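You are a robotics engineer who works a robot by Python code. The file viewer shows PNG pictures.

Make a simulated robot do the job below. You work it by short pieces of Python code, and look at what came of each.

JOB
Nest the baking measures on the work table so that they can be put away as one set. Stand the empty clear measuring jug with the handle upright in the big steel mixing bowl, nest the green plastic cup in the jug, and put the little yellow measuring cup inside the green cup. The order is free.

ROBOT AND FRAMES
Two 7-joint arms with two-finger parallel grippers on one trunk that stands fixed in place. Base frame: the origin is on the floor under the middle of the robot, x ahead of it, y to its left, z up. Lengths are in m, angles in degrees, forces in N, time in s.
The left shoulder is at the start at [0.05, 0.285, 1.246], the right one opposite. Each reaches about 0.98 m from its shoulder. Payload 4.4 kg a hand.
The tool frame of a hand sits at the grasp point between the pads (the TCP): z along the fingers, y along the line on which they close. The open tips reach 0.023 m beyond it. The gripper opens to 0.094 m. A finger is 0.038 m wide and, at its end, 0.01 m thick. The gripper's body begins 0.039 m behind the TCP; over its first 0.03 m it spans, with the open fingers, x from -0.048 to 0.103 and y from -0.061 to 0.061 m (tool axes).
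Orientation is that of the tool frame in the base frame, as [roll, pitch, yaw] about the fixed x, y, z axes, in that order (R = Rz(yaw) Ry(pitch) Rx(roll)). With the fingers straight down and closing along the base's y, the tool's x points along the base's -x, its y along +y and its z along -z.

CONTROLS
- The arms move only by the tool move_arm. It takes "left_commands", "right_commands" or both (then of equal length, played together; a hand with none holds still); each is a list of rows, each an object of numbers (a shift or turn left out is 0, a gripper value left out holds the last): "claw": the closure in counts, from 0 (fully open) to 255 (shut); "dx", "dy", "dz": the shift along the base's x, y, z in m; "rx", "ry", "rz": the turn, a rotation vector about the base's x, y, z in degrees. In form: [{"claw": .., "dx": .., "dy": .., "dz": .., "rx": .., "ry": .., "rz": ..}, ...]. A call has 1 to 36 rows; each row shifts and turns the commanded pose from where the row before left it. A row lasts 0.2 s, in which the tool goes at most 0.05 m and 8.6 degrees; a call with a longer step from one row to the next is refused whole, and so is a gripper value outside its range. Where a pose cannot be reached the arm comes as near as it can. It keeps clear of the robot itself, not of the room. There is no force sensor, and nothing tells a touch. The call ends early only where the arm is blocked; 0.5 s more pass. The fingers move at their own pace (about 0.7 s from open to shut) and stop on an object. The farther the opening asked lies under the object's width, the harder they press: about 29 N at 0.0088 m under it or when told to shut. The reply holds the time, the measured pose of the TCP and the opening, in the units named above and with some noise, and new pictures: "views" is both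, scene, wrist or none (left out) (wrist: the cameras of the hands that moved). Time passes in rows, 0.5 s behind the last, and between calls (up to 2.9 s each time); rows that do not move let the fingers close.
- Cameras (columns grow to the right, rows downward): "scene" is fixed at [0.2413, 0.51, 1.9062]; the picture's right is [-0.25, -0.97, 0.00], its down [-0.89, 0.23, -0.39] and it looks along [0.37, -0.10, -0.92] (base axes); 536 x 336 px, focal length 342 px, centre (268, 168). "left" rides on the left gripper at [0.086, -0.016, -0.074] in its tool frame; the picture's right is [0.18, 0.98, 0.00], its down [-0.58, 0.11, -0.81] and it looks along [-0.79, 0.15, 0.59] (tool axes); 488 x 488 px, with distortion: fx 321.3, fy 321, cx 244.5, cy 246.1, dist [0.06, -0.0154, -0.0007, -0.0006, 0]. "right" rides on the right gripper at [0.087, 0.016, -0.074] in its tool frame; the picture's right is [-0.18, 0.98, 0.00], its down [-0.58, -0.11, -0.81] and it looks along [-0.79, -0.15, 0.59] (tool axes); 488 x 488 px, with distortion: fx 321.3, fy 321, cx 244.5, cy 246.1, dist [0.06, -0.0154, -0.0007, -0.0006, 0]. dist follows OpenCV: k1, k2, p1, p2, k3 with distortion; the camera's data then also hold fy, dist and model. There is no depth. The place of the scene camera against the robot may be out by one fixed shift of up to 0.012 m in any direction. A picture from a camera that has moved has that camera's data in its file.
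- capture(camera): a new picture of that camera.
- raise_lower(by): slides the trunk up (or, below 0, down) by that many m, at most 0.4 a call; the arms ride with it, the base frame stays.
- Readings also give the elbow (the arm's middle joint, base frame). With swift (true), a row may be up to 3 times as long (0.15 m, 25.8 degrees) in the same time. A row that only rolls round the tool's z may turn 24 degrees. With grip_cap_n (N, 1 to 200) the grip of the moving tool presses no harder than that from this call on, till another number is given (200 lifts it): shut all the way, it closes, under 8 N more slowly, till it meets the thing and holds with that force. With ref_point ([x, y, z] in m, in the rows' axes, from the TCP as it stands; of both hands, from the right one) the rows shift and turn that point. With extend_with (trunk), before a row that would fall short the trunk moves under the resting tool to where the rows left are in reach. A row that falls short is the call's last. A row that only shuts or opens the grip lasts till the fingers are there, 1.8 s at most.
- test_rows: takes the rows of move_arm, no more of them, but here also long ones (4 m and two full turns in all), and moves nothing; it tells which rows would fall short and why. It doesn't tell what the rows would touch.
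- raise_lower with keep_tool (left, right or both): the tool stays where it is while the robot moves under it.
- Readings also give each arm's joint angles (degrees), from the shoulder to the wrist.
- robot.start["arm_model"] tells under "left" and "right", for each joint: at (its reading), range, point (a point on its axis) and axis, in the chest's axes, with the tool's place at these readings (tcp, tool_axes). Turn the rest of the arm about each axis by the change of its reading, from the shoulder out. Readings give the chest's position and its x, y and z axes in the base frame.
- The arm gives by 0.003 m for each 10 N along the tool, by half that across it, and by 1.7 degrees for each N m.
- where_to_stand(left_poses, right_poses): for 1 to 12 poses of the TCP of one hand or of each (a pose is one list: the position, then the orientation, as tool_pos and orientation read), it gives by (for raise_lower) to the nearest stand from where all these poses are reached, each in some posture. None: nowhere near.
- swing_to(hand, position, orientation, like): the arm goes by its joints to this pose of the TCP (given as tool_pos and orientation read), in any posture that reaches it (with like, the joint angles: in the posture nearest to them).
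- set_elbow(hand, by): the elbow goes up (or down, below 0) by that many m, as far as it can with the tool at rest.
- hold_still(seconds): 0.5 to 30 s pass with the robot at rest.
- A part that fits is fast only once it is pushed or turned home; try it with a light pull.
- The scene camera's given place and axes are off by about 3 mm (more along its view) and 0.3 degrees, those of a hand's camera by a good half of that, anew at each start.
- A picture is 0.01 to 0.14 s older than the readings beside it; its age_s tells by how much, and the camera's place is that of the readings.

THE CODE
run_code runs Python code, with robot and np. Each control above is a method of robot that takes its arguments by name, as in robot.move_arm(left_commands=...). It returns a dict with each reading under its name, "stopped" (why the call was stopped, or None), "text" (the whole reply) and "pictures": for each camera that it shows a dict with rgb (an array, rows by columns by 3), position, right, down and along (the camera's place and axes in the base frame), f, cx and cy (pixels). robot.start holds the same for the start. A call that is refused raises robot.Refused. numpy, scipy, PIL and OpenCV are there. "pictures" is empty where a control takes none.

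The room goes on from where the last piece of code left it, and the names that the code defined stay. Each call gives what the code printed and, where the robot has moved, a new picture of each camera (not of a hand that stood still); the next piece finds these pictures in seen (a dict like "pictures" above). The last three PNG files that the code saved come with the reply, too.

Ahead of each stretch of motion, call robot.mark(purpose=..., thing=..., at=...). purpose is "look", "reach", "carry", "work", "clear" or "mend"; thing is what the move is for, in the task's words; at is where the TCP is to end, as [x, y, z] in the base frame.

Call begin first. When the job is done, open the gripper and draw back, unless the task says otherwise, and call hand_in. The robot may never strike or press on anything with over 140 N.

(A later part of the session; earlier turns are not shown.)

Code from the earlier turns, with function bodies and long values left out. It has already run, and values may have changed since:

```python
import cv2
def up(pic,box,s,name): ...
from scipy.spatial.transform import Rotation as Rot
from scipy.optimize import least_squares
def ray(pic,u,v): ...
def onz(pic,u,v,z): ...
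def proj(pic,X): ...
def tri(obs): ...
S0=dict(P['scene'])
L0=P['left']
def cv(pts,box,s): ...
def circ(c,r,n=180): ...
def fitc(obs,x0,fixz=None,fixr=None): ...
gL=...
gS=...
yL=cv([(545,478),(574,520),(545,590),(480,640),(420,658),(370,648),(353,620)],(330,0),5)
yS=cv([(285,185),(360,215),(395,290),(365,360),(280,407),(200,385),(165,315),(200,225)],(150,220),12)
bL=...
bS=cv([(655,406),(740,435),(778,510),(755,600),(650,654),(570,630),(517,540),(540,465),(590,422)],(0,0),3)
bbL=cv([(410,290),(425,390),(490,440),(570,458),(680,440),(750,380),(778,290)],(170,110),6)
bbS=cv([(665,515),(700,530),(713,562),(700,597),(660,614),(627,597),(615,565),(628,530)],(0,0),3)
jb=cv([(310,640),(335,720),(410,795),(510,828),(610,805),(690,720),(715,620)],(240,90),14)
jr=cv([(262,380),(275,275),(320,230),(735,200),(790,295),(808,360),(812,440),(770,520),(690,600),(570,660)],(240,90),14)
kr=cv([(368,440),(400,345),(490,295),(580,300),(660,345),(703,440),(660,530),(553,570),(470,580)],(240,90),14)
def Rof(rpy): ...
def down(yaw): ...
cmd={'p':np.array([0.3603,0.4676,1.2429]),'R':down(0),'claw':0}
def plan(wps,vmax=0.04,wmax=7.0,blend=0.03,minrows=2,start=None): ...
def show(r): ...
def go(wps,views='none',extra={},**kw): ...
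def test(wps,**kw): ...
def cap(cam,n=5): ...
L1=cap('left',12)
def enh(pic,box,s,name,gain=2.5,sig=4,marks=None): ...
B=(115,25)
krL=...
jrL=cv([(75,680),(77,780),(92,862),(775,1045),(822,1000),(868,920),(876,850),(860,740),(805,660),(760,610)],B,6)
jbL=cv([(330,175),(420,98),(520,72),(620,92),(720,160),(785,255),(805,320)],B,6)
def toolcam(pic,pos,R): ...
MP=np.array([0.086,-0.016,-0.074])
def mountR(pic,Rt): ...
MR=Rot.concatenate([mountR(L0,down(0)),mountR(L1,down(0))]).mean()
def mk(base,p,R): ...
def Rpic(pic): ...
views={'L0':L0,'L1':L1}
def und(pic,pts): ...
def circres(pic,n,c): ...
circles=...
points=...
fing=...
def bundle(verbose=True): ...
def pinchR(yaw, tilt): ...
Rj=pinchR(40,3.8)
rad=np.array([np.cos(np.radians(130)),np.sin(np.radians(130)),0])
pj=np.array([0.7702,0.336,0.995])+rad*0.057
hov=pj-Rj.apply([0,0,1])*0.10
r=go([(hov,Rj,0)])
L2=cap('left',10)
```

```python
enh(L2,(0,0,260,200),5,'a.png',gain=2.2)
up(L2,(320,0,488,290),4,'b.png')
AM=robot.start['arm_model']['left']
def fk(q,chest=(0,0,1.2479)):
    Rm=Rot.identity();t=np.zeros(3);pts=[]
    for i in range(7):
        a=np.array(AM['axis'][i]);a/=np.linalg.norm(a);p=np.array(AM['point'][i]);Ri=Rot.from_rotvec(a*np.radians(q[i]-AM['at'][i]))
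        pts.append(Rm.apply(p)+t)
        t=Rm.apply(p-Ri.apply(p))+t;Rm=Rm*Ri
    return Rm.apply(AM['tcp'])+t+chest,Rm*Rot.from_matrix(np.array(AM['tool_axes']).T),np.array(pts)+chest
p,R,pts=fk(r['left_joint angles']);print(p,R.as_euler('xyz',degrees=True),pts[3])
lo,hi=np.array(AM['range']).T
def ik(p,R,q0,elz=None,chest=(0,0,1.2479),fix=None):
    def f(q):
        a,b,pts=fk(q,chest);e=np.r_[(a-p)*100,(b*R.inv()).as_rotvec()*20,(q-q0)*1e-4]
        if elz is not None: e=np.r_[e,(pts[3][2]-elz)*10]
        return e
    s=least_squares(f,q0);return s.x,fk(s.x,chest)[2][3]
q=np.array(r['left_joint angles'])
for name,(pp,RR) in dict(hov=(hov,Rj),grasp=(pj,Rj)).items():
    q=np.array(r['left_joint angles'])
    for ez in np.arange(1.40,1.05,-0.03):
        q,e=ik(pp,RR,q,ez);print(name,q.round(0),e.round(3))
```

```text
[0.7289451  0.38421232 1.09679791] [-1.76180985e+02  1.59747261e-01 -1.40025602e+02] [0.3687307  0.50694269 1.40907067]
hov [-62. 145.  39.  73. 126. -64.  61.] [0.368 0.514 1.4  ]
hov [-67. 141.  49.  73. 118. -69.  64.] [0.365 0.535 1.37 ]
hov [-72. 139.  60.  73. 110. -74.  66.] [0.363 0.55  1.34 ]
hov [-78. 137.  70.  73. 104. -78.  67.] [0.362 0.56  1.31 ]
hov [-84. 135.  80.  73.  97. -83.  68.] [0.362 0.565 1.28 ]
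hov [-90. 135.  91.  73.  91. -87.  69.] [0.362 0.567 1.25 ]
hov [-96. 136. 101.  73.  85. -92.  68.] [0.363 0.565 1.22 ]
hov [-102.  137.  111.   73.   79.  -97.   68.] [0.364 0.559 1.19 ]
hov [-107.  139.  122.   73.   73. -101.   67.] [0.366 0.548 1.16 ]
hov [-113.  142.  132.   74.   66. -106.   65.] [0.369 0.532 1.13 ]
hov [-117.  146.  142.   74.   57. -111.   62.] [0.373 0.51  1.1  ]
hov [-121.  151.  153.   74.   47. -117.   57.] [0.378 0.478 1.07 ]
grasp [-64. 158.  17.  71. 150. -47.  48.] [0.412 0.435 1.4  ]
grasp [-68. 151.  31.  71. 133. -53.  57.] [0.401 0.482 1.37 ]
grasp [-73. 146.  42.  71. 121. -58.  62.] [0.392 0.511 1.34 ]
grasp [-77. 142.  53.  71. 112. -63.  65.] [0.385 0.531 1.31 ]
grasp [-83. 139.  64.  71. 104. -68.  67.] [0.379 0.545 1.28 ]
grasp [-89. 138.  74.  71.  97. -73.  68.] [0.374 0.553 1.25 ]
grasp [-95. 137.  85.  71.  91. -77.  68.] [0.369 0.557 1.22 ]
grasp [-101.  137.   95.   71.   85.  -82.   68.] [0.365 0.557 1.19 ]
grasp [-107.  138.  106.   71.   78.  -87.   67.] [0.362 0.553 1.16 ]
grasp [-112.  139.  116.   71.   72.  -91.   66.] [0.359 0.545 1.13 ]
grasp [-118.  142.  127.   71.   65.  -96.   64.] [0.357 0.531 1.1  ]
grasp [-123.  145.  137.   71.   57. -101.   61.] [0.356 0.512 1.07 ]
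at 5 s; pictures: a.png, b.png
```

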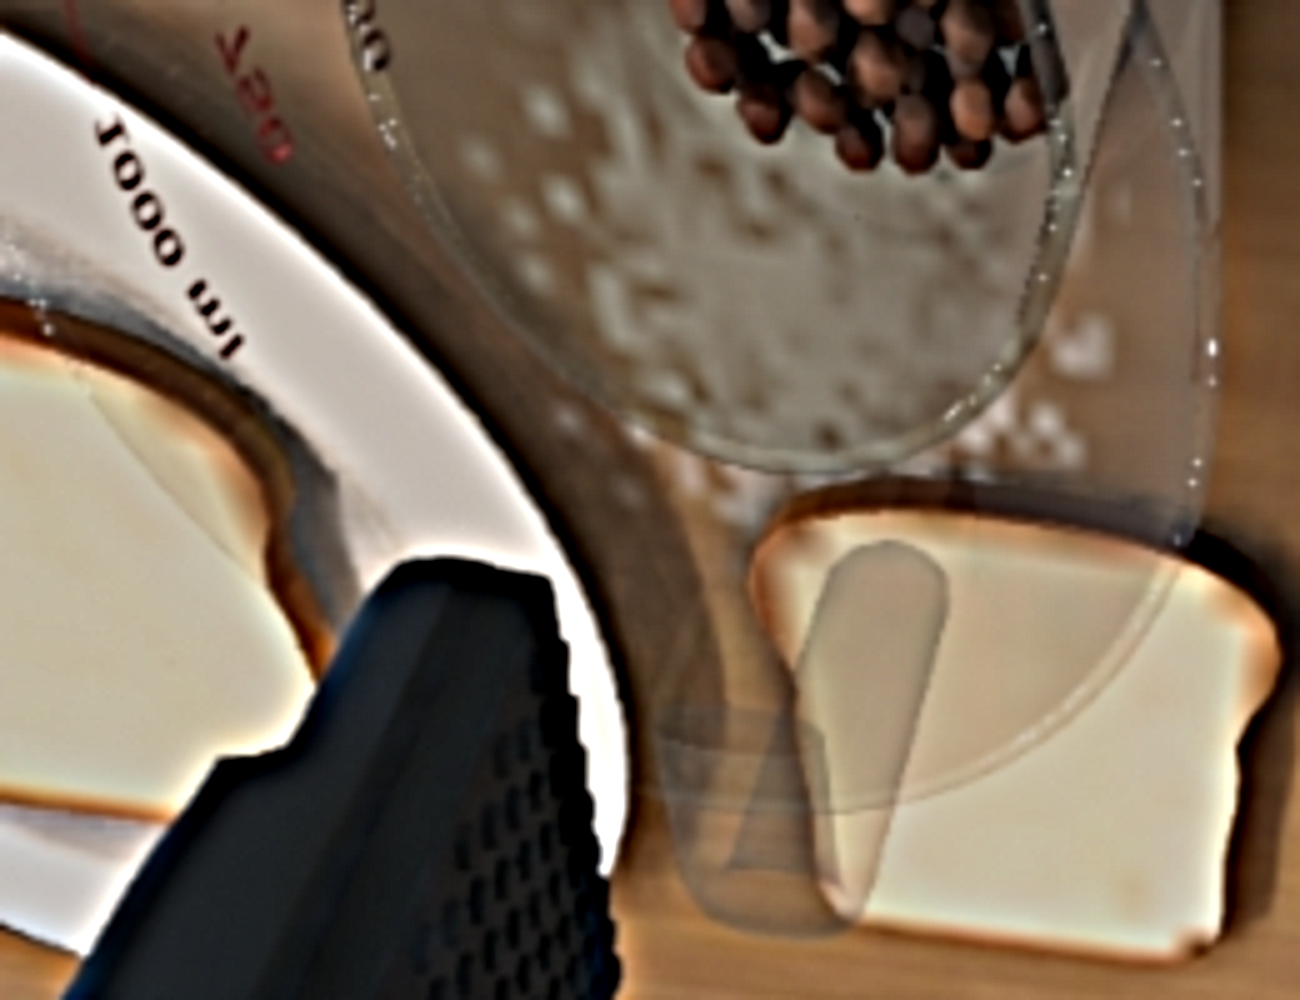

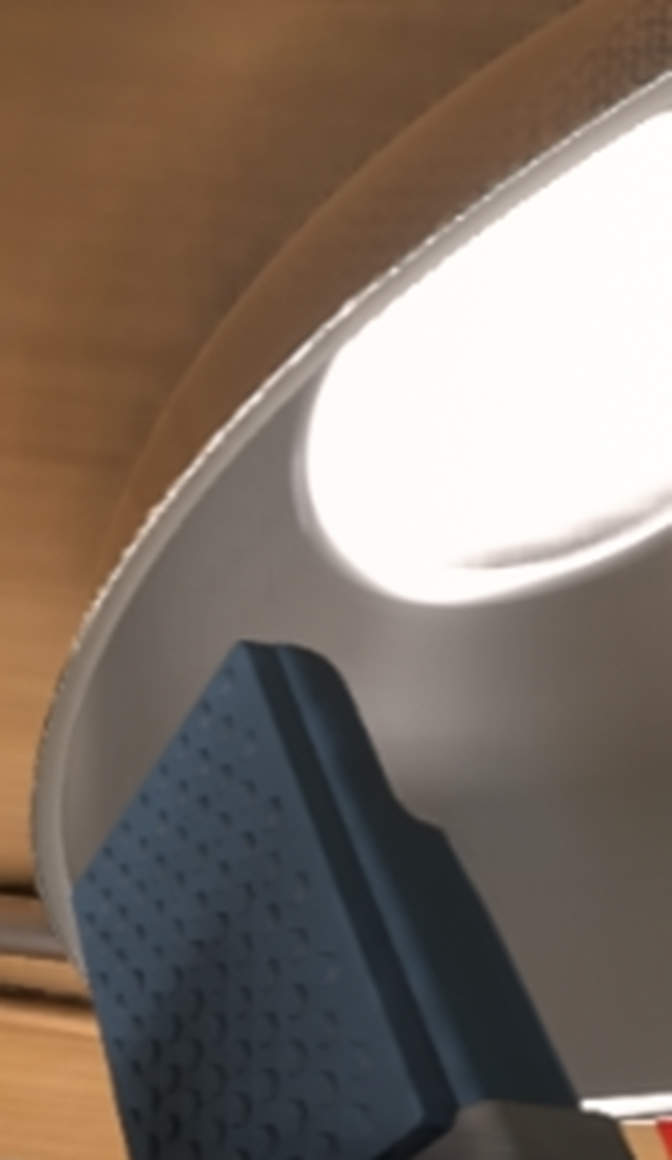

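```python
views['L2']=L2
circles['jarrim'][1]['L2']=cv([(345,10),(380,120),(440,240),(530,350),(630,425),(730,466),(820,474),(910,455),(990,400),(1045,310),(1072,200),(1070,110)],(0,0),5)
circles['jugrim'][1]['L2']=cv([(45,325),(92,400),(170,495),(260,590),(700,805),(800,816),(900,806),(1000,770),(1090,705),(1165,595),(1200,480),(1217,350),(1205,190),(1165,60)],(0,0),5)
circles['plate'][1]['L2']=cv([(0,30),(150,120),(300,238),(440,385),(545,530),(612,670),(630,780),(615,865)],(0,0),5)
circles['bowl'][1]['L2']=cv([(665,72),(500,185),(350,300),(220,430),(120,560),(55,690),(32,810),(45,900),(78,965)],(320,0),4)
points['tong1'][1]['L2']=(457/3,685/3);points['tong2'][1]['L2']=(470/3,748/3);points['tong3'][1]['L2']=(364/3,675/3)
F,C,X=bundle()
def margin(p,R,chz,q0):
    best=None;q=q0.copy()
    for ez in np.arange(0.30,0.0,-0.02):
        q,e=ik(np.array(p),R,q,chz+ez,chest=(0,0,chz))
        a,b,_=fk(q,(0,0,chz))
        if np.linalg.norm(a-p)>0.002: continue
        m=np.min(np.r_[q-lo,hi-q])
        if best is None or m>best[0]: best=(round(m,1),q.round(0),e.round(2))
    return best
q0=np.array(r['left_joint angles'])
for dz in (-0.10,-0.15,-0.2):
    print('trunk',dz)
    for n,(p,R) in dict(jug=(pj,Rj),jugup=(pj+[0,0,.16],Rj),bowl=([.595,.605,1.0],Rj),jar=([.77,.336,.965],down(40)),yel=([.478,.729,.925],down(58)),yel2=([.478,.729,.925],down(-32)),grn=([.428,.653,1.17],down(0))).items():
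        print('  ',n,margin(p,R,1.2479+dz,q0))
```

```text
green [0.4289 0.6539 0.973  0.0366] sd mm [1.8 2.2 3.8 0.4]
yellow [0.4782 0.7308 0.9118 0.0267] sd mm [2.2 2.8 4.4 0.5]
bowl [0.6332 0.5626 0.9832 0.1294] sd mm [1.1 1.2 1.7 0.5]
bowlbot [0.6313 0.5609 0.8663 0.0538] sd mm [1.5 1.5 2.4 0.5]
jarrim [0.7707 0.3354 0.967  0.0385] sd mm [1.8 0.9 2.6 0.4]
jugrim [0.7748 0.3368 1.0031 0.0598] sd mm [1.7 0.9 2.  0.6]
jugbase [0.7751 0.3372 0.8596 0.0495] sd mm [4.5 1.2 8.6 1.2]
plate [1.0007 0.3092 0.8781 0.1149] sd mm [3.6 1.4 3.5 1. ]
{'bread1': array([0.936, 0.461, 0.872]), 'bread2': array([0.869, 0.526, 0.869]), 'tong1': array([1.018, 0.503, 0.877]), 'tong2': array([1.063, 0.545, 0.872]), 'tong3': array([1.057, 0.475, 0.873])}
scene [-3.5  2.2 11.6] [ 0.04  0.19 -0.2 ] mount [-1.   0.6  0.9] [-0.06 -0.08 -0.21] fing [0.0179 0.023  0.0472]
{'prior': 0.61, 'fing': 0.66, 'greenL0': 0.46, 'greenS': 0.39, 'yellowL0': 0.31, 'yellowS': 0.33, 'bowlL0': 0.77, 'bowlS': 0.69, 'bowlL1': 1.01, 'bowlL2': 0.81, 'bowlbotL0': 0.54, 'bowlbotS': 1.03, 'bowlbotL1': 0.84, 'jarrimS': 0.68, 'jarrimL1': 0.62, 'jarrimL2': 0.7, 'jugrimS': 1.45, 'jugrimL1': 1.55, 'jugrimL2': 0.94, 'jugbaseS': 0.43, 'jugbaseL1': 0.26, 'plateS': 0.39, 'plateL1': 0.45, 'plateL0': 0.23, 'plateL2': 0.55, 'bread1S': 0.21, 'bread1L1': 0.39, 'bread1L0': 0.46, 'bread2S': 1.2, 'bread2L1': 0.25, 'tong1S': 0.47, 'tong1L1': 0.39, 'tong1L0': 0.56, 'tong1L2': 0.53, 'tong2S': 0.06, 'tong2L1': 0.16, 'tong2L2': 0.11, 'tong3S': 0.64, 'tong3L1': 0.04, 'tong3L2': 0.22}
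trunk -0.1
   jug (np.float64(1.9), array([-64., 145.,  43.,  73., 123., -66.,  62.]), array([0.37, 0.52, 1.29]))
   jugup (np.float64(5.0), array([-60., 142.,  61.,  67., 117., -87.,  63.]), array([0.35, 0.53, 1.31]))
   bowl (np.float64(24.7), array([-41., 122.,  19.,  85., 121., -64.,  45.]), array([0.22, 0.64, 1.31]))
   jar (np.float64(-29.5), array([-61., 176.,  -2.,  63., 180., -56.,  36.]), array([0.43, 0.31, 1.33]))
   yel (np.float64(43.5), array([-22., 103.,   1.,  88., 104., -69.,  56.]), array([0.1 , 0.69, 1.23]))
   yel2 (np.float64(43.5), array([-22., 103.,   1.,  88., 104., -69., -34.]), array([0.1 , 0.69, 1.23]))
   grn (np.float64(27.9), array([ 12., 119., -12., 100., 118., -86.,   3.]), array([0.03, 0.65, 1.35]))
trunk -0.15
   jug (np.float64(-26.4), array([-50., 173.,  -6.,  72., 184., -56.,  29.]), array([0.38, 0.34, 1.35]))
   jugup (np.float64(4.5), array([-61., 143.,  68.,  63., 113., -94.,  63.]), array([0.36, 0.53, 1.26]))
   bowl (np.float64(26.7), array([-38., 120.,  24.,  85., 119., -72.,  46.]), array([0.2 , 0.64, 1.26]))
   jar (np.float64(-4.0), array([-69., 151.,  52.,  62., 120., -75.,  63.]), array([0.41, 0.47, 1.22]))
   yel (np.float64(41.9), array([-14., 105.,  -4.,  88., 106., -73.,  55.]), array([0.1 , 0.69, 1.2 ]))
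   yel2 (np.float64(-16.0), array([-38., 148., -35.,  88., 180., -44., -78.]), array([0.28, 0.52, 1.36]))
   grn (np.float64(-119.3), array([ 289.,   94., -257.,   96.,   95., -122.,   12.]), array([0.09, 0.7 , 1.12]))
trunk -0.2
   jug (np.float64(-26.7), array([-46., 174.,  -6.,  71., 184., -61.,  30.]), array([0.37, 0.33, 1.32]))
   jugup (np.float64(2.9), array([ -62.,  144.,   77.,   58.,  109., -102.,   63.]), array([0.36, 0.52, 1.21]))
   bowl (np.float64(27.9), array([-37., 119.,  29.,  83., 117., -79.,  47.]), array([0.19, 0.65, 1.21]))
   jar (np.float64(-29.7), array([-54., 177.,  -2.,  62., 180., -65.,  36.]), array([0.4 , 0.31, 1.28]))
   yel (np.float64(37.6), array([ -9., 107.,  -5.,  88., 108., -77.,  55.]), array([0.09, 0.69, 1.17]))
   yel2 (np.float64(37.6), array([ -9., 107.,  -5.,  88., 108., -77., -35.]), array([0.09, 0.69, 1.17]))
   grn (np.float64(-104.3), array([-170.,   58.,  179.,   92.,  122.,  -98.,    1.]), array([0.03, 0.64, 1.27]))
at 5 s; pictures: none, as the robot has not moved
```

```python
from scipy.optimize import minimize
def margin(p,R,chz,q0):
    p=np.array(p,float)
    def eq(x):
        a,b,_=fk(x[:7]*50,(0,0,chz));return np.r_[(a-p)*5,(b*R.inv()).as_rotvec()]
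    s=minimize(lambda x:-x[7],np.r_[q0/50,0],constraints=[{'type':'eq','fun':eq},{'type':'ineq','fun':lambda x:np.r_[x[:7]-lo/50,hi/50-x[:7]]-x[7]}],method='SLSQP')
    q=s.x[:7]*50;return round(float(s.x[7]*50),1),q.round(0),fk(q,(0,0,chz))[2][3].round(2),s.success
for dz in (-0.12,-0.17,-0.22,-0.27):
    print('trunk',dz)
    for n,(p,R) in dict(hov=(hov,Rj),jug=(pj+[.003,0,0],Rj),jugup=(pj+[-.01,.01,.15],Rj),jar0=([.771,.336,.965],down(40)),jar=([.755,.36,.965],down(40)),jar2=([.75,.362,.965],down(40)),jarup=([.633,.563,1.15],down(40)),grn=([.429,.654,1.15],down(0))).items():
        print('  ',n,margin(p,R,1.2479+dz,q0))
```

```text
trunk -0.12
   hov (5.7, array([-60., 141.,  55.,  70., 118., -81.,  63.]), array([0.35, 0.54, 1.29]), True)
   jug (2.6, array([-63., 144.,  45.,  72., 123., -68.,  62.]), array([0.37, 0.52, 1.27]), True)
   jugup (6.7, array([-59., 140.,  61.,  69., 116., -88.,  63.]), array([0.34, 0.54, 1.29]), True)
   jar0 (-4.8, array([-71., 152.,  49.,  62., 121., -72.,  63.]), array([0.41, 0.47, 1.24]), True)
   jar (-2.1, array([-68., 149.,  46.,  66., 122., -70.,  62.]), array([0.4 , 0.49, 1.25]), True)
   jar2 (-1.5, array([-68., 149.,  45.,  67., 122., -70.,  63.]), array([0.39, 0.49, 1.25]), True)
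   jarup (21.8, array([-44., 125.,  44.,  76., 115., -91.,  51.]), array([0.24, 0.62, 1.3 ]), True)
   grn (0.3, array([ 170.,   89., -144.,  100.,   95., -115.,   11.]), array([0.07, 0.7 , 1.14]), True)
trunk -0.17
   hov (5.8, array([-60., 141.,  62.,  68., 116., -88.,  63.]), array([0.35, 0.53, 1.24]), True)
   jug (4.0, array([-62., 143.,  50.,  71., 120., -75.,  63.]), array([0.36, 0.53, 1.23]), True)
   jugup (6.0, array([-60., 141.,  69.,  65., 113., -95.,  63.]), array([0.35, 0.54, 1.24]), True)
   jar0 (-3.4, array([-69., 150.,  55.,  62., 118., -78.,  64.]), array([0.4 , 0.48, 1.2 ]), True)
   jar (-0.6, array([-67., 148.,  51.,  66., 119., -77.,  63.]), array([0.39, 0.5 , 1.21]), True)
   jar2 (0.0, array([-66., 147.,  51.,  67., 119., -76.,  63.]), array([0.38, 0.5 , 1.21]), True)
   jarup (19.7, array([-42., 127.,  45.,  72., 116., -95.,  49.]), array([0.24, 0.61, 1.27]), True)
   grn (24.7, array([ 11., 122.,  -8.,  96., 122., -90.,   1.]), array([0.03, 0.64, 1.3 ]), True)
trunk -0.22
   hov (5.1, array([-61., 142.,  70.,  64., 113., -95.,  63.]), array([0.35, 0.53, 1.19]), True)
   jug (4.7, array([-61., 142.,  56.,  69., 118., -82.,  63.]), array([0.36, 0.53, 1.18]), True)
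   jugup (4.5, array([ -62.,  143.,   78.,   60.,  108., -103.,   63.]), array([0.36, 0.52, 1.19]), True)
   jar0 (-2.6, array([-69., 150.,  61.,  60., 115., -85.,  64.]), array([0.4 , 0.48, 1.15]), True)
   jar (0.3, array([-66., 147.,  57.,  64., 116., -83.,  63.]), array([0.38, 0.5 , 1.17]), True)
   jar2 (1.0, array([-65., 146.,  57.,  66., 117., -83.,  64.]), array([0.38, 0.51, 1.17]), True)
   jarup (16.2, array([-39., 131.,  44.,  67., 120., -99.,  47.]), array([0.24, 0.59, 1.24]), True)
   grn (21.1, array([  9., 126.,  -5.,  92., 126., -94.,  -2.]), array([0.03, 0.63, 1.27]), True)
trunk -0.27
   hov (3.5, array([ -63.,  144.,   80.,   58.,  107., -103.,   63.]), array([0.36, 0.52, 1.14]), True)
   jug (4.7, array([-61., 142.,  63.,  66., 115., -89.,  63.]), array([0.36, 0.53, 1.14]), True)
   jugup (1.4, array([ -64.,  146.,   90.,   53.,  101., -111.,   61.]), array([0.37, 0.51, 1.14]), True)
   jar0 (-2.6, array([-69., 150.,  69.,  58., 111., -92.,  64.]), array([0.4 , 0.48, 1.11]), True)
   jar (0.6, array([-65., 146.,  64.,  62., 113., -90.,  63.]), array([0.38, 0.5 , 1.12]), True)
   jar2 (1.3, array([-65., 146.,  63.,  63., 114., -90.,  64.]), array([0.38, 0.51, 1.12]), True)
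   jarup (12.2, array([ -37.,  135.,   42.,   61.,  122., -103.,   44.]), array([0.24, 0.57, 1.21]), True)
   grn (17.3, array([  7., 130.,  -2.,  86., 129., -98.,  -4.]), array([0.04, 0.61, 1.25]), True)
at 5 s; pictures: none, as the robot has not moved
```

```python
jc=np.array([0.7745,0.3368]);pj=np.array([*jc,0.996])+rad*0.057
robot.mark(purpose='reach',thing='clear measuring jug',at=pj.round(3).tolist())
r=robot.raise_lower(by=-0.2,keep_tool='left');show(r);print(r['text'])
test([(pj,Rj,170),(pj+[0,0,.15],None,None),(pj+[-.142,.225,.16],None,None),(pj+[-.142,.225,0.005],None,None)])
```

```text
t 8.2 stopped None pos [0.7282, 0.3852, 1.0967] ori [-176.2, 0.1, -140.1] gap 0.0941 
 joints [-50.8, 146.7, 46.0, 65.2, 128.8, -84.3, 58.2] elbow [0.3378, 0.5025, 1.2599] chest [0.001, 0.0004, 1.0461]
 err mm [-1.1  0.5  1.9] deg [ 0.06 -0.08 -0.1 ]
clock: 8.2
left_tool_pos: [0.7282, 0.3852, 1.0967]
left_orientation: [-176.2, 0.1, -140.1]
left_finger_gap: 0.0941
left_joint angles: [-50.8, 146.7, 46.0, 65.2, 128.8, -84.3, 58.2]
left_elbow: [0.3378, 0.5025, 1.2599]
right_tool_pos: [0.5102, 0.0316, 1.0296]
right_orientation: [180.0, 0.0, -180.0]
right_finger_gap: 0.0939
right_joint angles: [91.8, 10.9, -71.7, 96.3, -86.1, 108.3, -93.7]
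right_elbow: [0.4674, -0.3454, 1.0661]
trunk travel left (down, up): [-0.125, 0.438]
chest position: [0.001, 0.0004, 1.0461]
chest axes: [[1.0, 0.0, 0.0001], [0.0, 1.0, 0.0001], [-0.0001, -0.0001, 1.0]]
19 every row is in reach
at 8 s; pictures: scene, right
```

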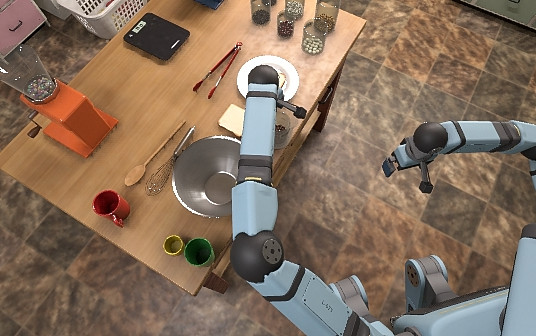

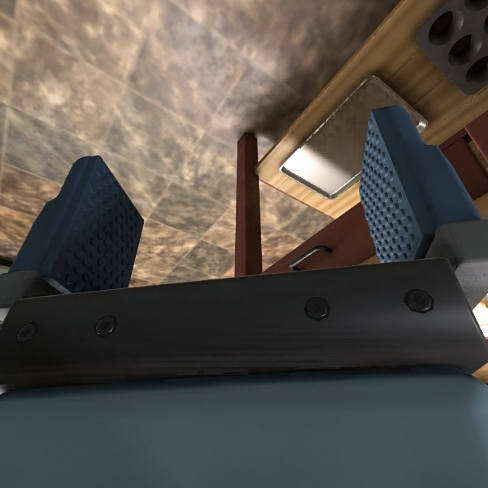

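```python
r=go([(pj+(hov-pj)*0.4,Rj,165),(pj,Rj,170)],vmax=0.03)
L3=cap('left',8)
enh(L3,(0,0,488,300),3,'a.png',gain=1.6,marks=[(circ(F['jugrim'][:3],F['jugrim'][3],180),(255,0,0)),(circ(F['jarrim'][:3],F['jarrim'][3],90),(0,255,0))])
```

```text
t 9.8 stopped None pos [0.7372, 0.3816, 0.9968] ori [-176.2, 0.3, -140.0] gap 0.0323 
 joints [-56.8, 145.6, 44.3, 69.5, 126.3, -75.0, 59.9] elbow [0.3543, 0.5116, 1.2274] chest [0.0011, 0.0004, 1.0461]
 err mm [-0.7  1.1  0.8] deg [ 0.19 -0.23  0.  ]
at 10 s; pictures: scene, left, a.png
```

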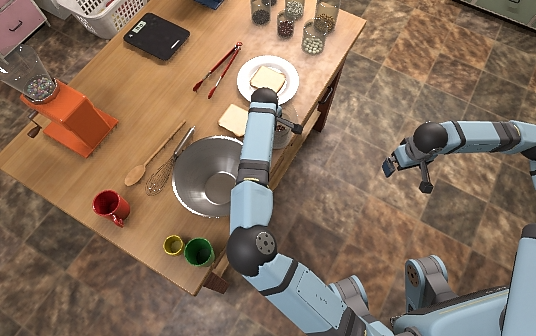

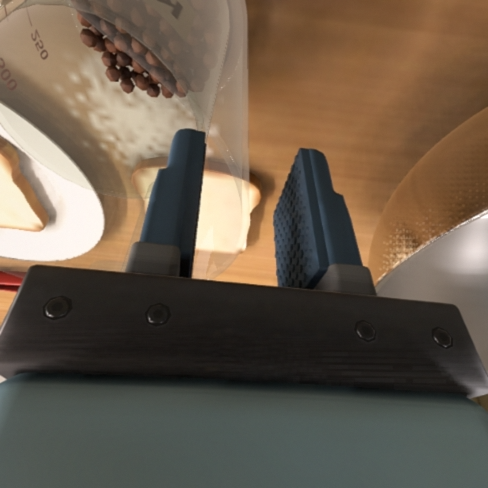

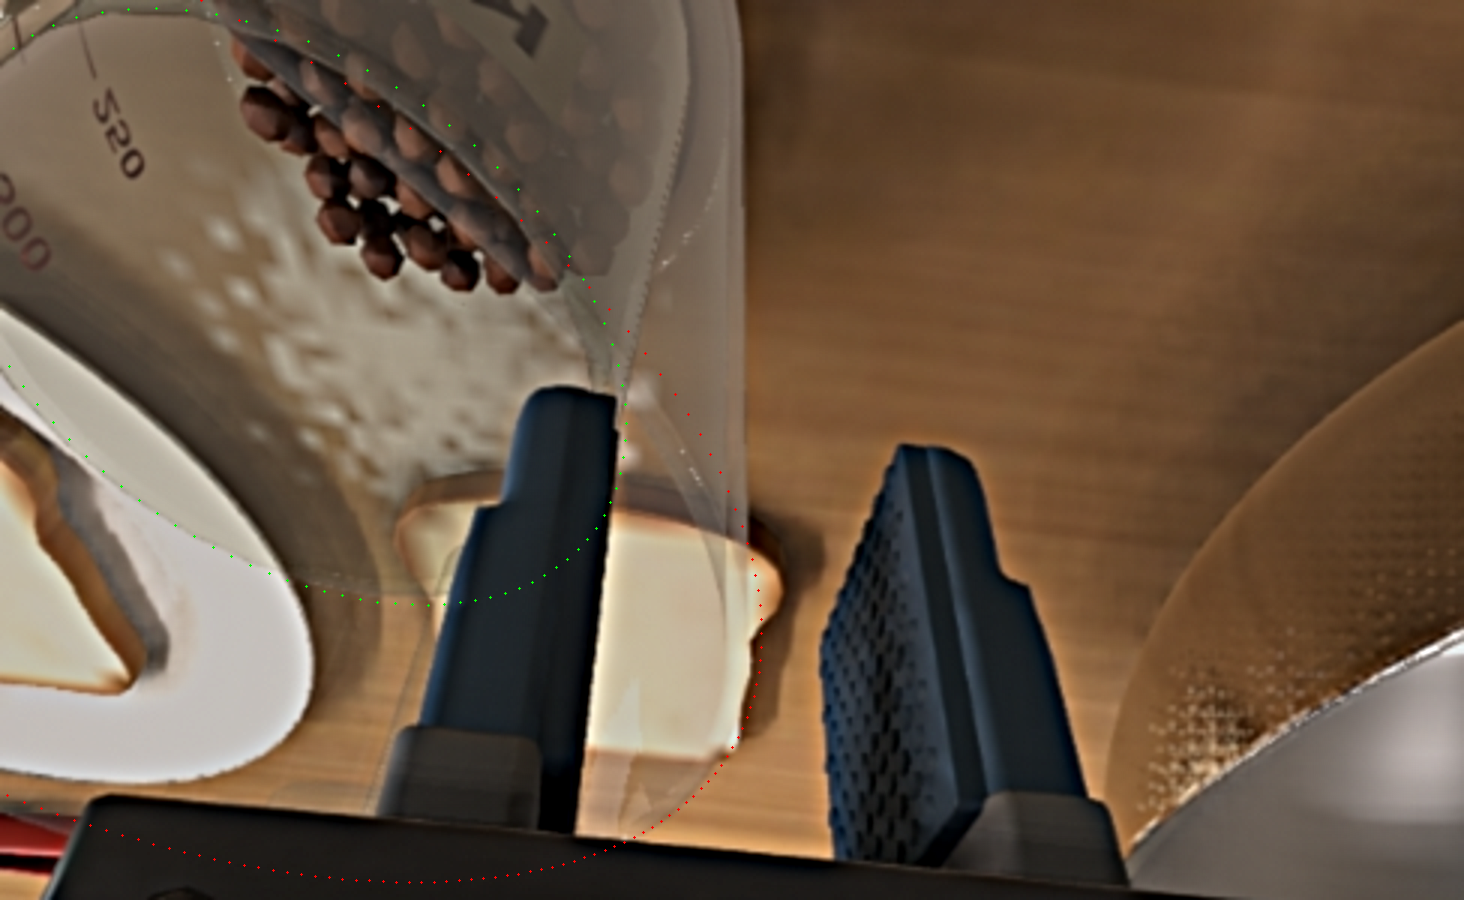

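```python
def grip(c,cap_n=None):
    kw={} if cap_n is None else {'grip_cap_n':cap_n}
    r=robot.move_arm(left_commands=[{'claw':int(c)}],**kw);cmd['claw']=c;show(r);return r
r=grip(255)
L4=cap('left',6)
robot.mark(purpose='carry',thing='clear measuring jug',at=[0.596,0.606,1.0])
r=go([(pj+[0,0,0.04],None,None)],vmax=0.02)
L5=cap('left',6)
up(L4,(0,0,488,300),2,'a.png');up(L5,(0,0,488,300),2,'b.png')
```

```text
t 10.5 stopped None pos [0.7377, 0.3814, 0.9969] ori [-175.7, 0.0, -140.1] gap 0.0062 
 joints [-56.9, 145.4, 44.5, 69.3, 126.7, -75.0, 59.7] elbow [0.3551, 0.5098, 1.2266] chest [0.0011, 0.0003, 1.0461]
 err mm [-0.2  0.9  0.9] deg [-0.38 -0.32 -0.1 ]
t 11.7 stopped None pos [0.7383, 0.3812, 1.0339] ori [-176.4, -0.1, -140.1] gap 0.0061 
 joints [-54.9, 146.5, 45.2, 66.8, 127.8, -79.1, 58.8] elbow [0.3526, 0.5063, 1.2389] chest [0.0015, 0.0006, 1.0461]
 err mm [ 0.4  0.7 -2.1] deg [ 0.09  0.21 -0.1 ]
at 12 s; pictures: scene, left, a.png, b.png
```

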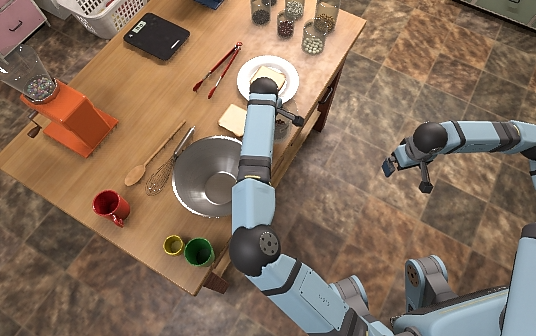

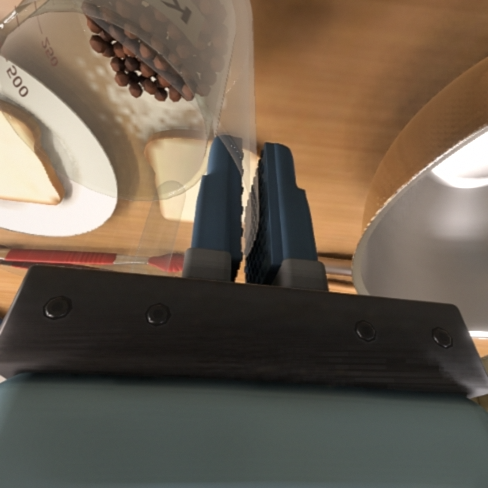

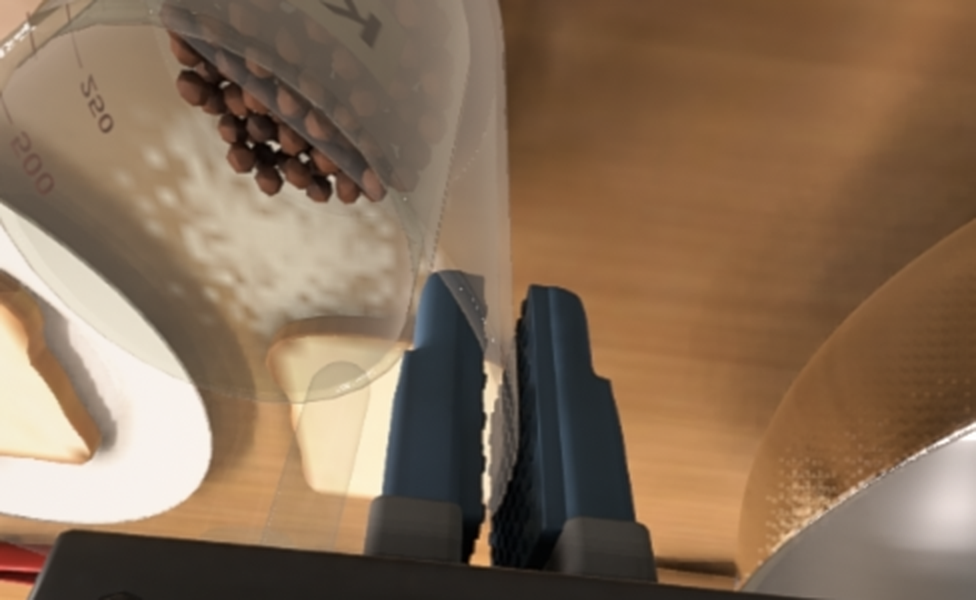

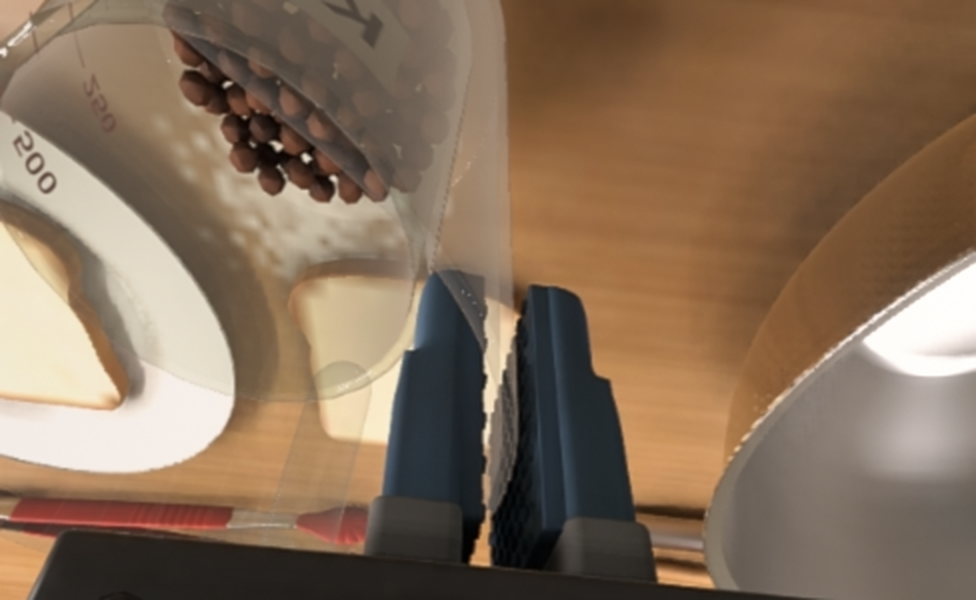

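```python
hl,e=tri([(C['L1'],*cv([(822,790)],B,6)[0]),(C['L2'],892/5,555/5)]);d=hl[:2]-jc
print('handle low end',hl.round(3),e,np.linalg.norm(d).round(3),np.degrees(np.arctan2(d[1],d[0])).round())
# bowl outer profile from the L0 / L2 silhouettes
sil0=cv([(205,355),(290,235),(400,160),(520,105),(630,90),(760,110),(880,170),(950,225)],(170,110),6)
sil2=cv([(580,5),(450,95),(330,195),(230,310),(160,420),(118,520)],(320,0),4)
bc=F['bowl'][:2]
for z in (.87,.88,.89,.90,.92,.94):
    print(z,[round(min(np.linalg.norm(onz(C[v],u,w,z)[:2]-bc) for u,w in s),3) for v,s in (('L0',sil0),('L2',sil2))])
off=np.array([0.0338,-0.0407,-0.137])
pb=np.array([0.6325,0.562,0.865])-off;print(pb)
u=(pb-pj);u[2]=0
wp=[(pj+u*0.12+[0,0,0.158],None,None),(pb*[1,1,0]+[0,0,1.154],None,None),(pb+[0,0,0.04],None,None)]
test(wp,vmax=0.03)
```

```text
handle low end [0.848 0.405 0.879] [array([-0.3, -0.4]), array([0.1, 0.7])] 0.1 43.0
0.87 [np.float64(0.078), np.float64(0.082)]
0.88 [np.float64(0.085), np.float64(0.088)]
0.89 [np.float64(0.091), np.float64(0.093)]
0.9 [np.float64(0.096), np.float64(0.098)]
0.92 [np.float64(0.108), np.float64(0.109)]
0.94 [np.float64(0.115), np.float64(0.116)]
[0.5987 0.6027 1.002 ]
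18 every row is in reach
at 12 s; pictures: scene
```

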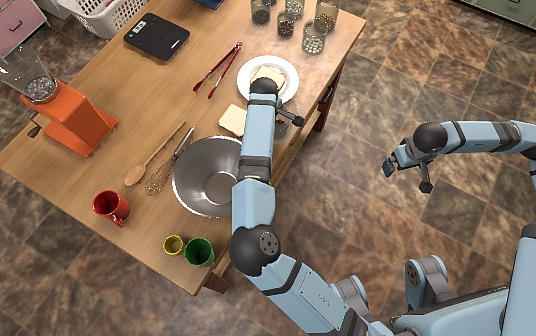

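```python
def cal(pic):
    Rc=Rpic(pic);Rt=Rc*MR.inv();return mk(pic,pic['position']+Rt.apply(X[6:9]),Rc*Rot.from_rotvec(X[9:12]))
enh(L4,(110,160,220,280),9,'a.png',gain=2.5,sig=5)
enh(L2,(115,95,205,200),10,'b.png',gain=2.5,sig=5)
enh(L1,(205,140,275,225),12,'c.png',gain=2.5,sig=5)
```

```text
at 12 s; pictures: a.png, b.png, c.png
```

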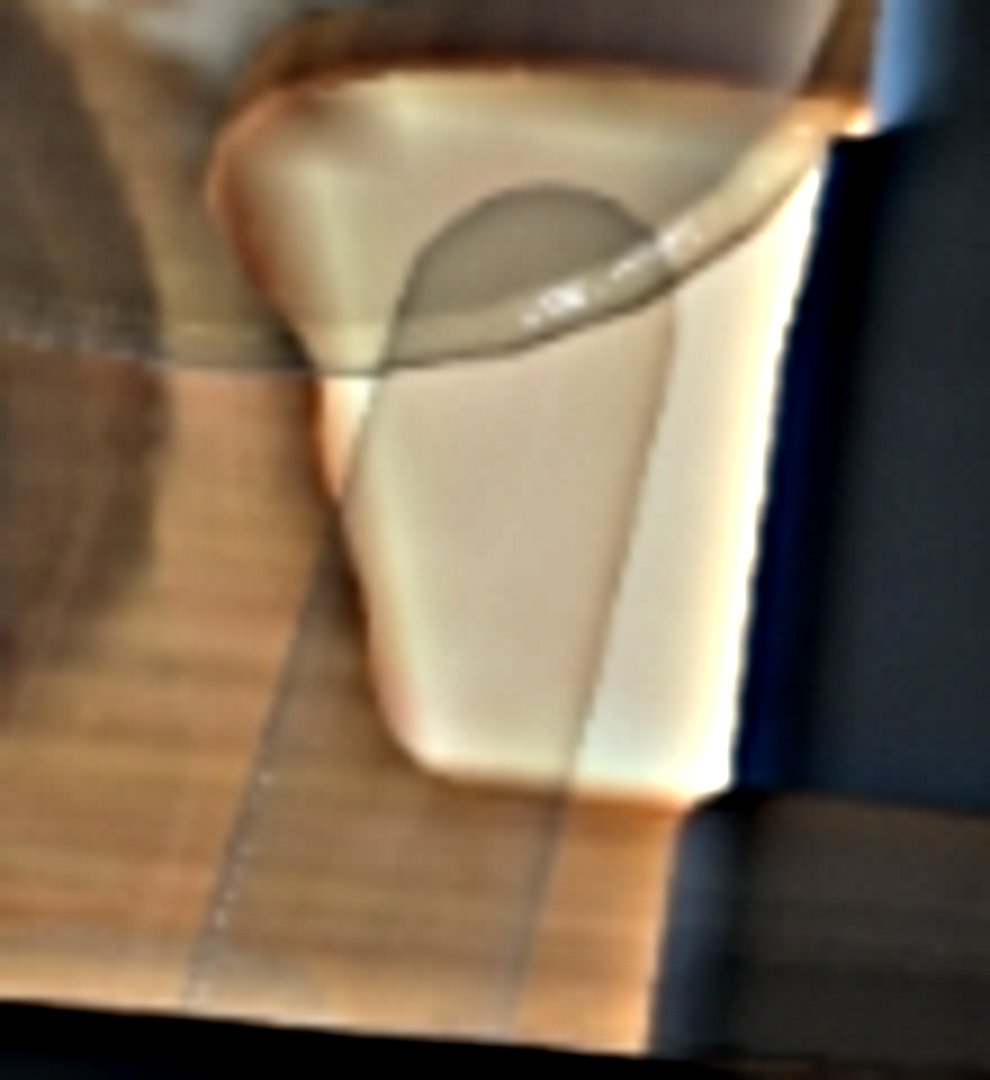

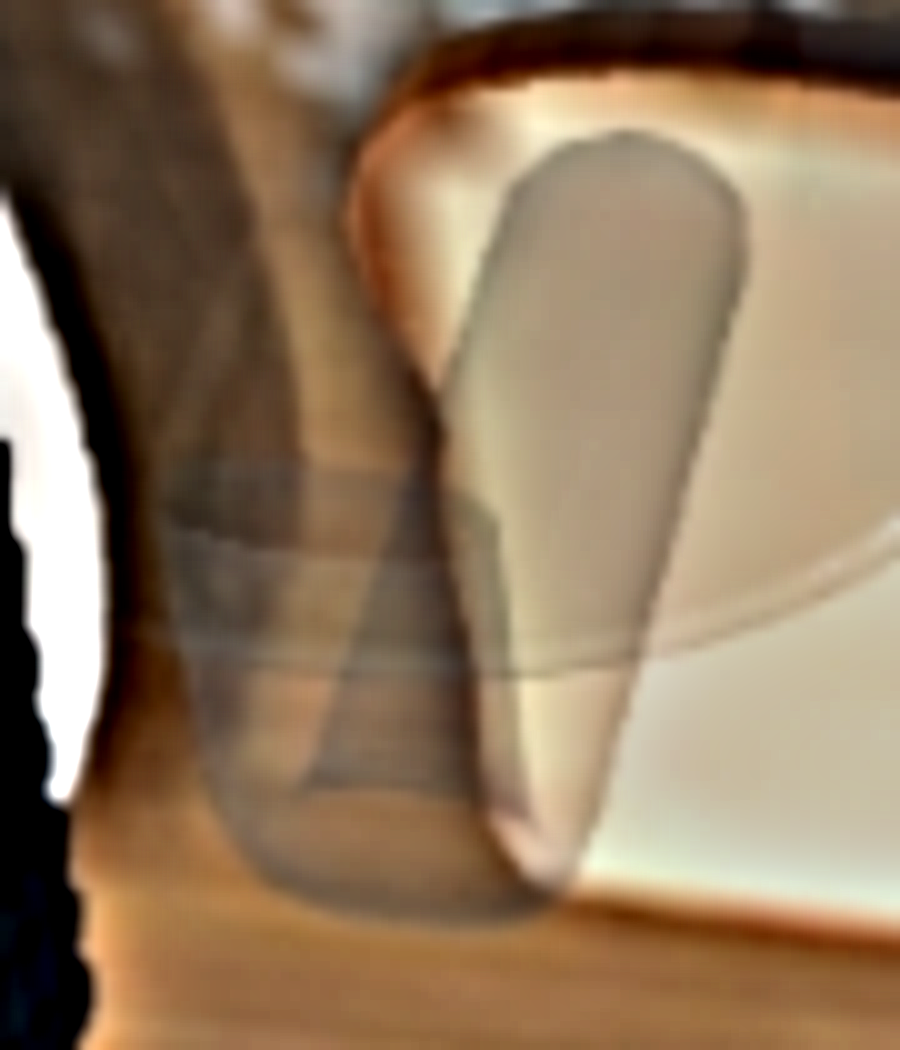

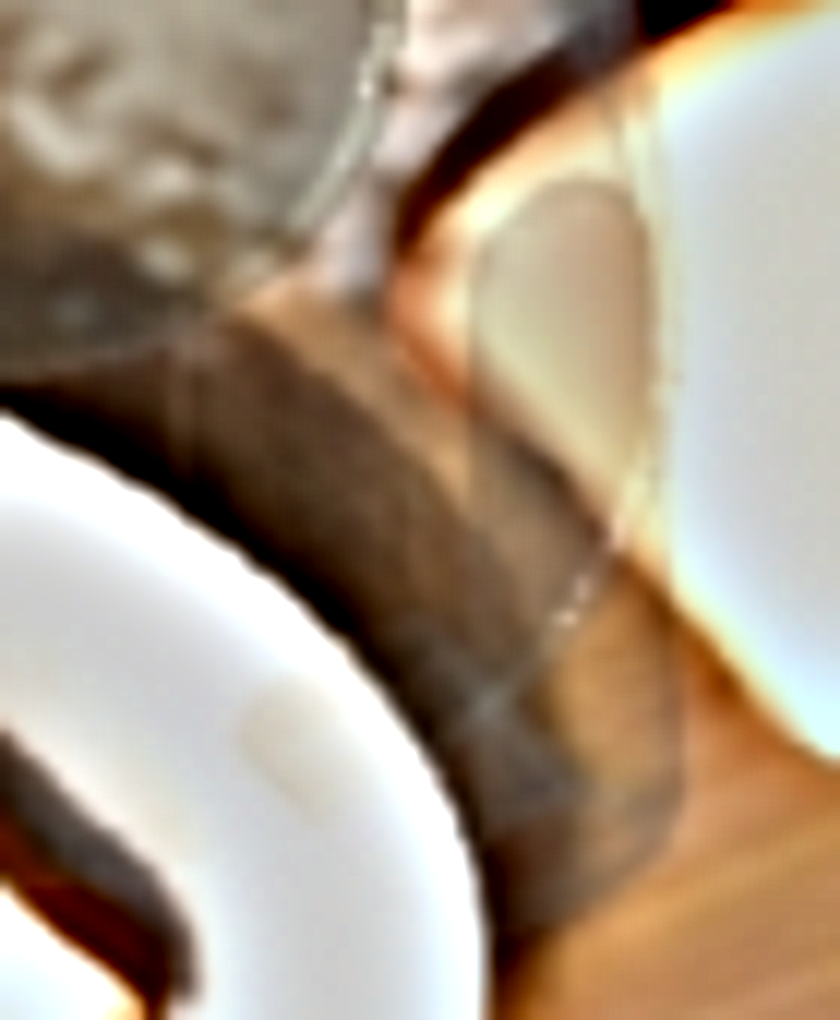

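```python
C4=cal(L4)
a4=cv([(555,185)],(110,160),9)[0];a2=cv([(640,133)],(115,95),10)[0];a1=cv([(570,180)],(205,140),12)[0]
def rep(n,Xe):
    hl,e=Xe;d=hl[:2]-jc;print(n,hl.round(3),e,'r',np.linalg.norm(d).round(3),'az',np.degrees(np.arctan2(d[1],d[0])).round())
rep('12',tri([(C['L1'],*a1),(C['L2'],*a2)]))
rep('24',tri([(C4,a4[0]-5,a4[1]-2),(C['L2'],*a2)]))
rep('124',tri([(C['L1'],*a1),(C4,a4[0]-5,a4[1]-2),(C['L2'],*a2)]))
for z in (.88,.89,.90,.91,.92):
    for n,c,a in(('1',C['L1'],a1),('2',C['L2'],a2)): rep(n,(onz(c,*a,z),''))
print('root');rep('2',(onz(C['L2'],*cv([(335,540)],(115,95),10)[0],0.992),''));rep('1',(onz(C['L1'],*cv([(360,680)],(205,140),12)[0],0.992),''))
print('knee');rep('2',(onz(C['L2'],*cv([(420,925)],(115,95),10)[0],0.988),''));rep('1',(onz(C['L1'],*cv([(590,905)],(205,140),12)[0],0.988),''))
rep('knee',tri([(C['L2'],*cv([(420,925)],(115,95),10)[0]),(C['L1'],*cv([(590,905)],(205,140),12)[0])]))
```

```text
12 [0.849 0.406 0.872] [array([-0.5, -0.7]), array([0.2, 1.3])] r 0.102 az 43.0
24 [0.833 0.397 0.899] [array([1.2, 0.3]), array([-1. , -0.3])] r 0.084 az 46.0
124 [0.842 0.403 0.885] [array([-1.7,  0.8]), array([ 3.3, -1.6]), array([0. , 1.9])] r 0.094 az 44.0
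1 [0.844 0.405 0.88 ]  r 0.098 az 44.0
2 [0.844 0.403 0.88 ]  r 0.096 az 44.0
1 [0.837 0.404 0.89 ]  r 0.091 az 47.0
2 [0.838 0.4   0.89 ]  r 0.089 az 45.0
1 [0.829 0.402 0.9  ]  r 0.085 az 50.0
2 [0.832 0.397 0.9  ]  r 0.083 az 46.0
1 [0.822 0.4   0.91 ]  r 0.079 az 53.0
2 [0.826 0.394 0.91 ]  r 0.077 az 48.0
1 [0.814 0.399 0.92 ]  r 0.073 az 57.0
2 [0.82  0.392 0.92 ]  r 0.071 az 50.0
root
2 [0.815 0.379 0.992]  r 0.058 az 46.0
1 [0.815 0.379 0.992]  r 0.058 az 47.0
knee
2 [0.843 0.406 0.988]  r 0.097 az 45.0
1 [0.844 0.406 0.988]  r 0.098 az 45.0
knee [0.842 0.406 0.989] [array([-0.1,  0.6]), array([-0.1, -0.4])] r 0.096 az 45.0
at 12 s; pictures: none, as the robot has not moved
```

```python
hd=np.array([np.cos(np.radians(45)),np.sin(np.radians(45)),0])
pb=np.array([0.6325,0.562,0.863])-off-hd*0.005;print(pb)
u=(pb-pj);u[2]=0
wp=[(pj+u*0.12+[0,0,0.162],None,None),(pb*[1,1,0]+[0,0,1.158],None,None),(pb+[0,0,0.03],None,None)]
robot.mark(purpose='carry',thing='clear measuring jug',at=pb.round(3).tolist())
r=go(wp,vmax=0.028,blend=0.03)
L6=cap('left',8);S6=cap('scene',6)
enh(cal(L6),(0,0,488,300),3,'a.png',gain=1.6,marks=[(circ(F['bowl'][:3],F['bowl'][3],360),(255,0,0)),(circ(F['bowlbot'][:3],F['bowlbot'][3],90),(0,255,0))])
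up(S6,(160,110,290,230),8,'b.png')
```

```text
[0.59516447 0.59916447 1.        ]
t 15.9 stopped None pos [0.5966, 0.5999, 1.0325] ori [-176.3, -0.1, -140.1] gap 0.0061 
 joints [-38.9, 117.7, 37.6, 81.9, 114.2, -85.8, 48.7] elbow [0.1906, 0.6506, 1.1954] chest [0.0014, 0.0006, 1.0466]
 err mm [1.4 0.7 2.5] deg [ 0.01  0.14 -0.1 ]
at 16 s; pictures: scene, left, a.png, b.png
```

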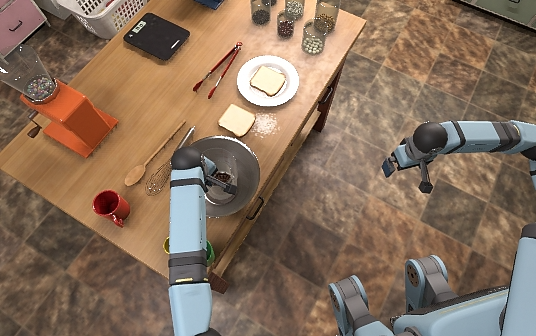

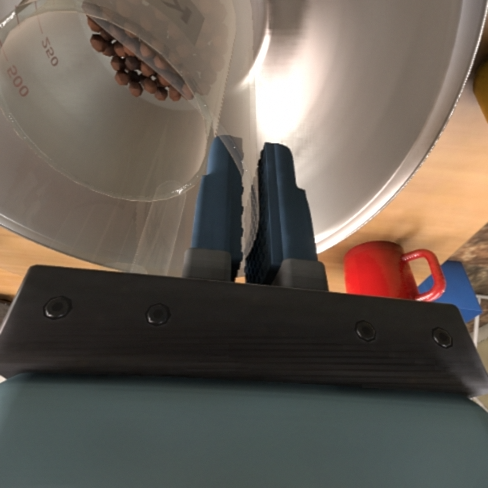

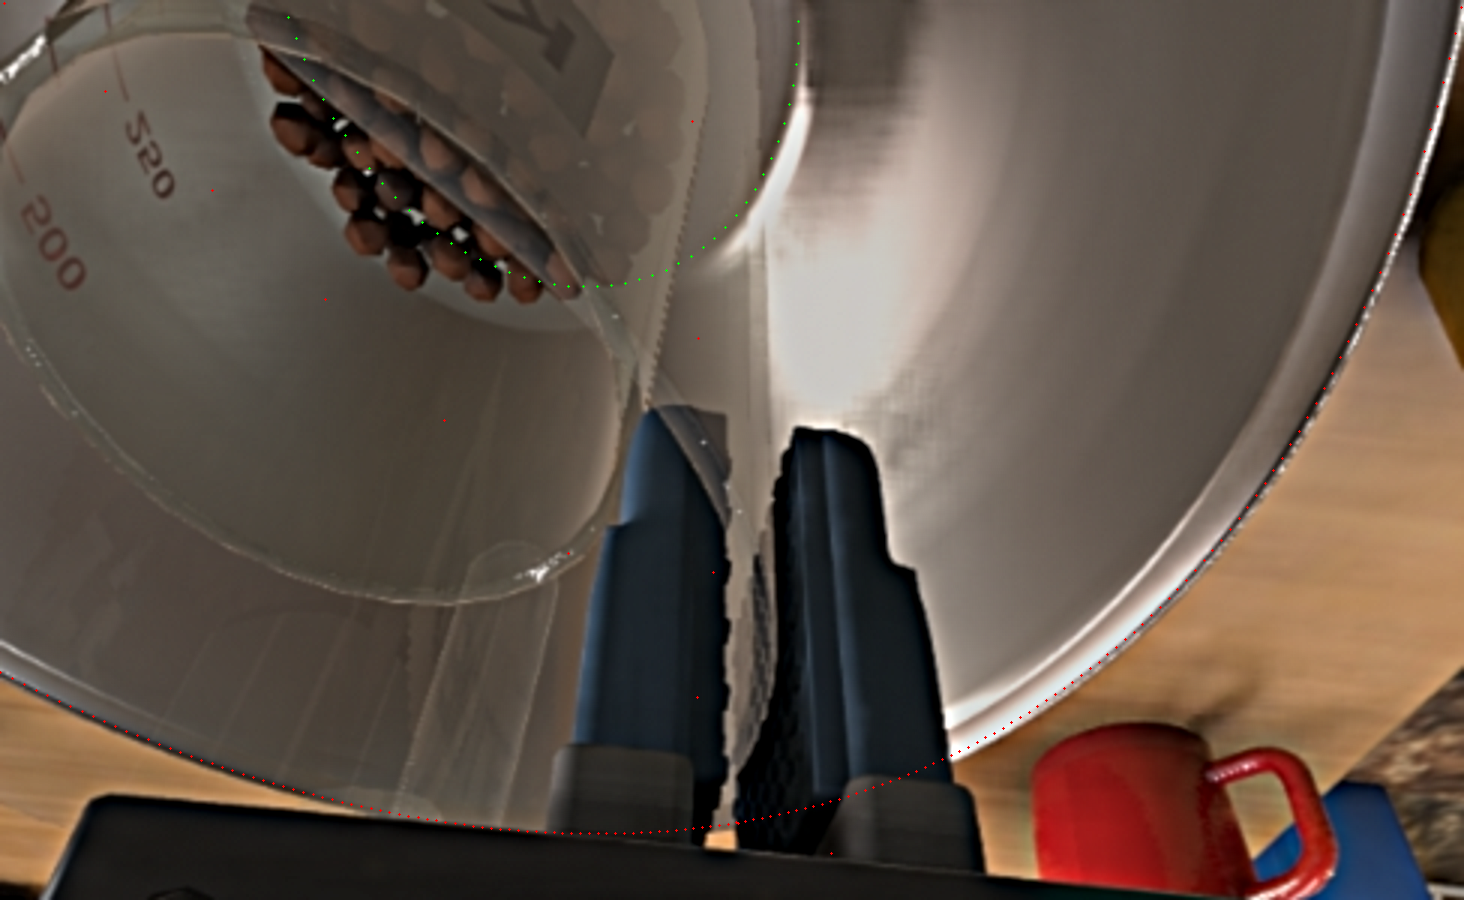

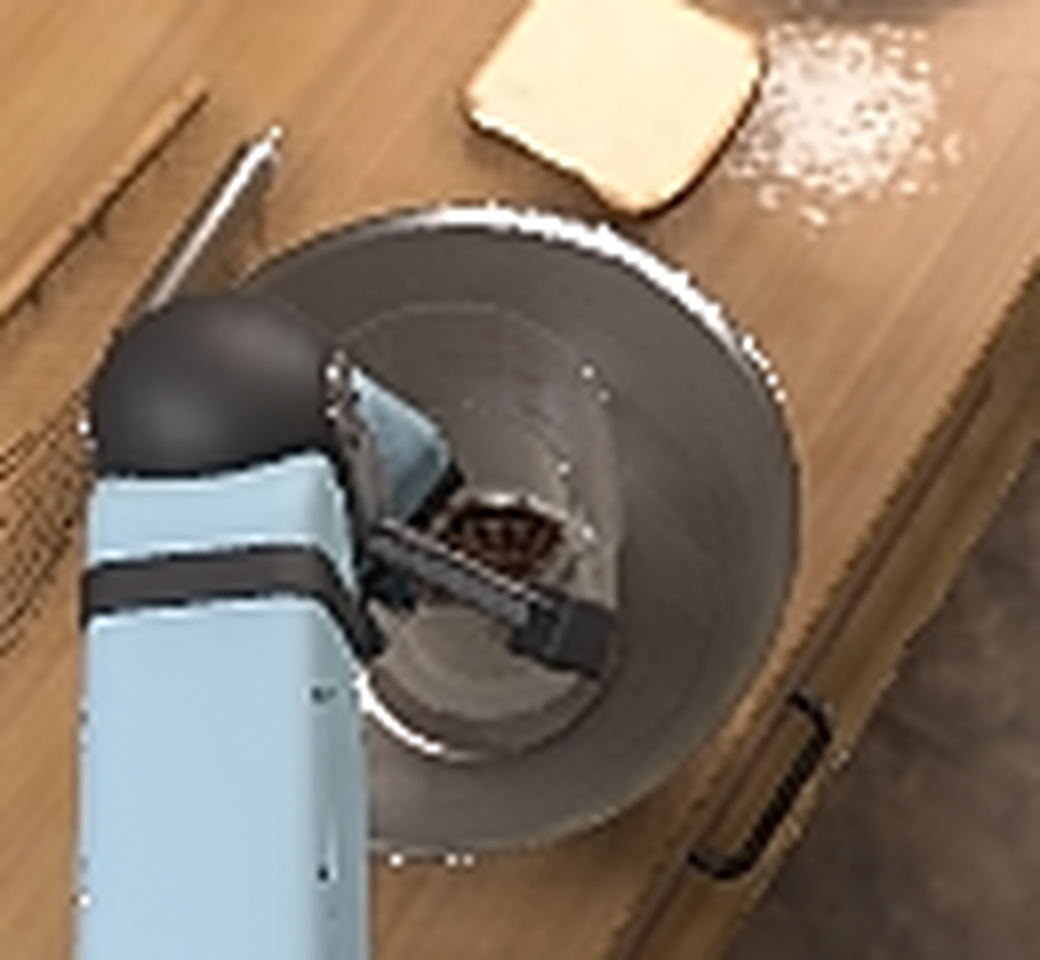

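```python
def scal(pic):
    q=dict(C['S']);q['rgb']=pic['rgb'];return q
tcp=np.array(r['left_tool_pos']);base=tcp+off
enh(scal(S6),(190,140,250,215),14,'a.png',gain=1.8,marks=[(circ(base,0.0495,90),(255,0,0)),(circ(F['bowlbot'][:3],F['bowlbot'][3],90),(0,255,0)),(circ(tcp+[0.037,-0.0445,0.0065],0.0598,90),(255,255,0))])
print(base)
```

```text
[0.6304 0.5592 0.8955]
at 16 s; pictures: a.png
```

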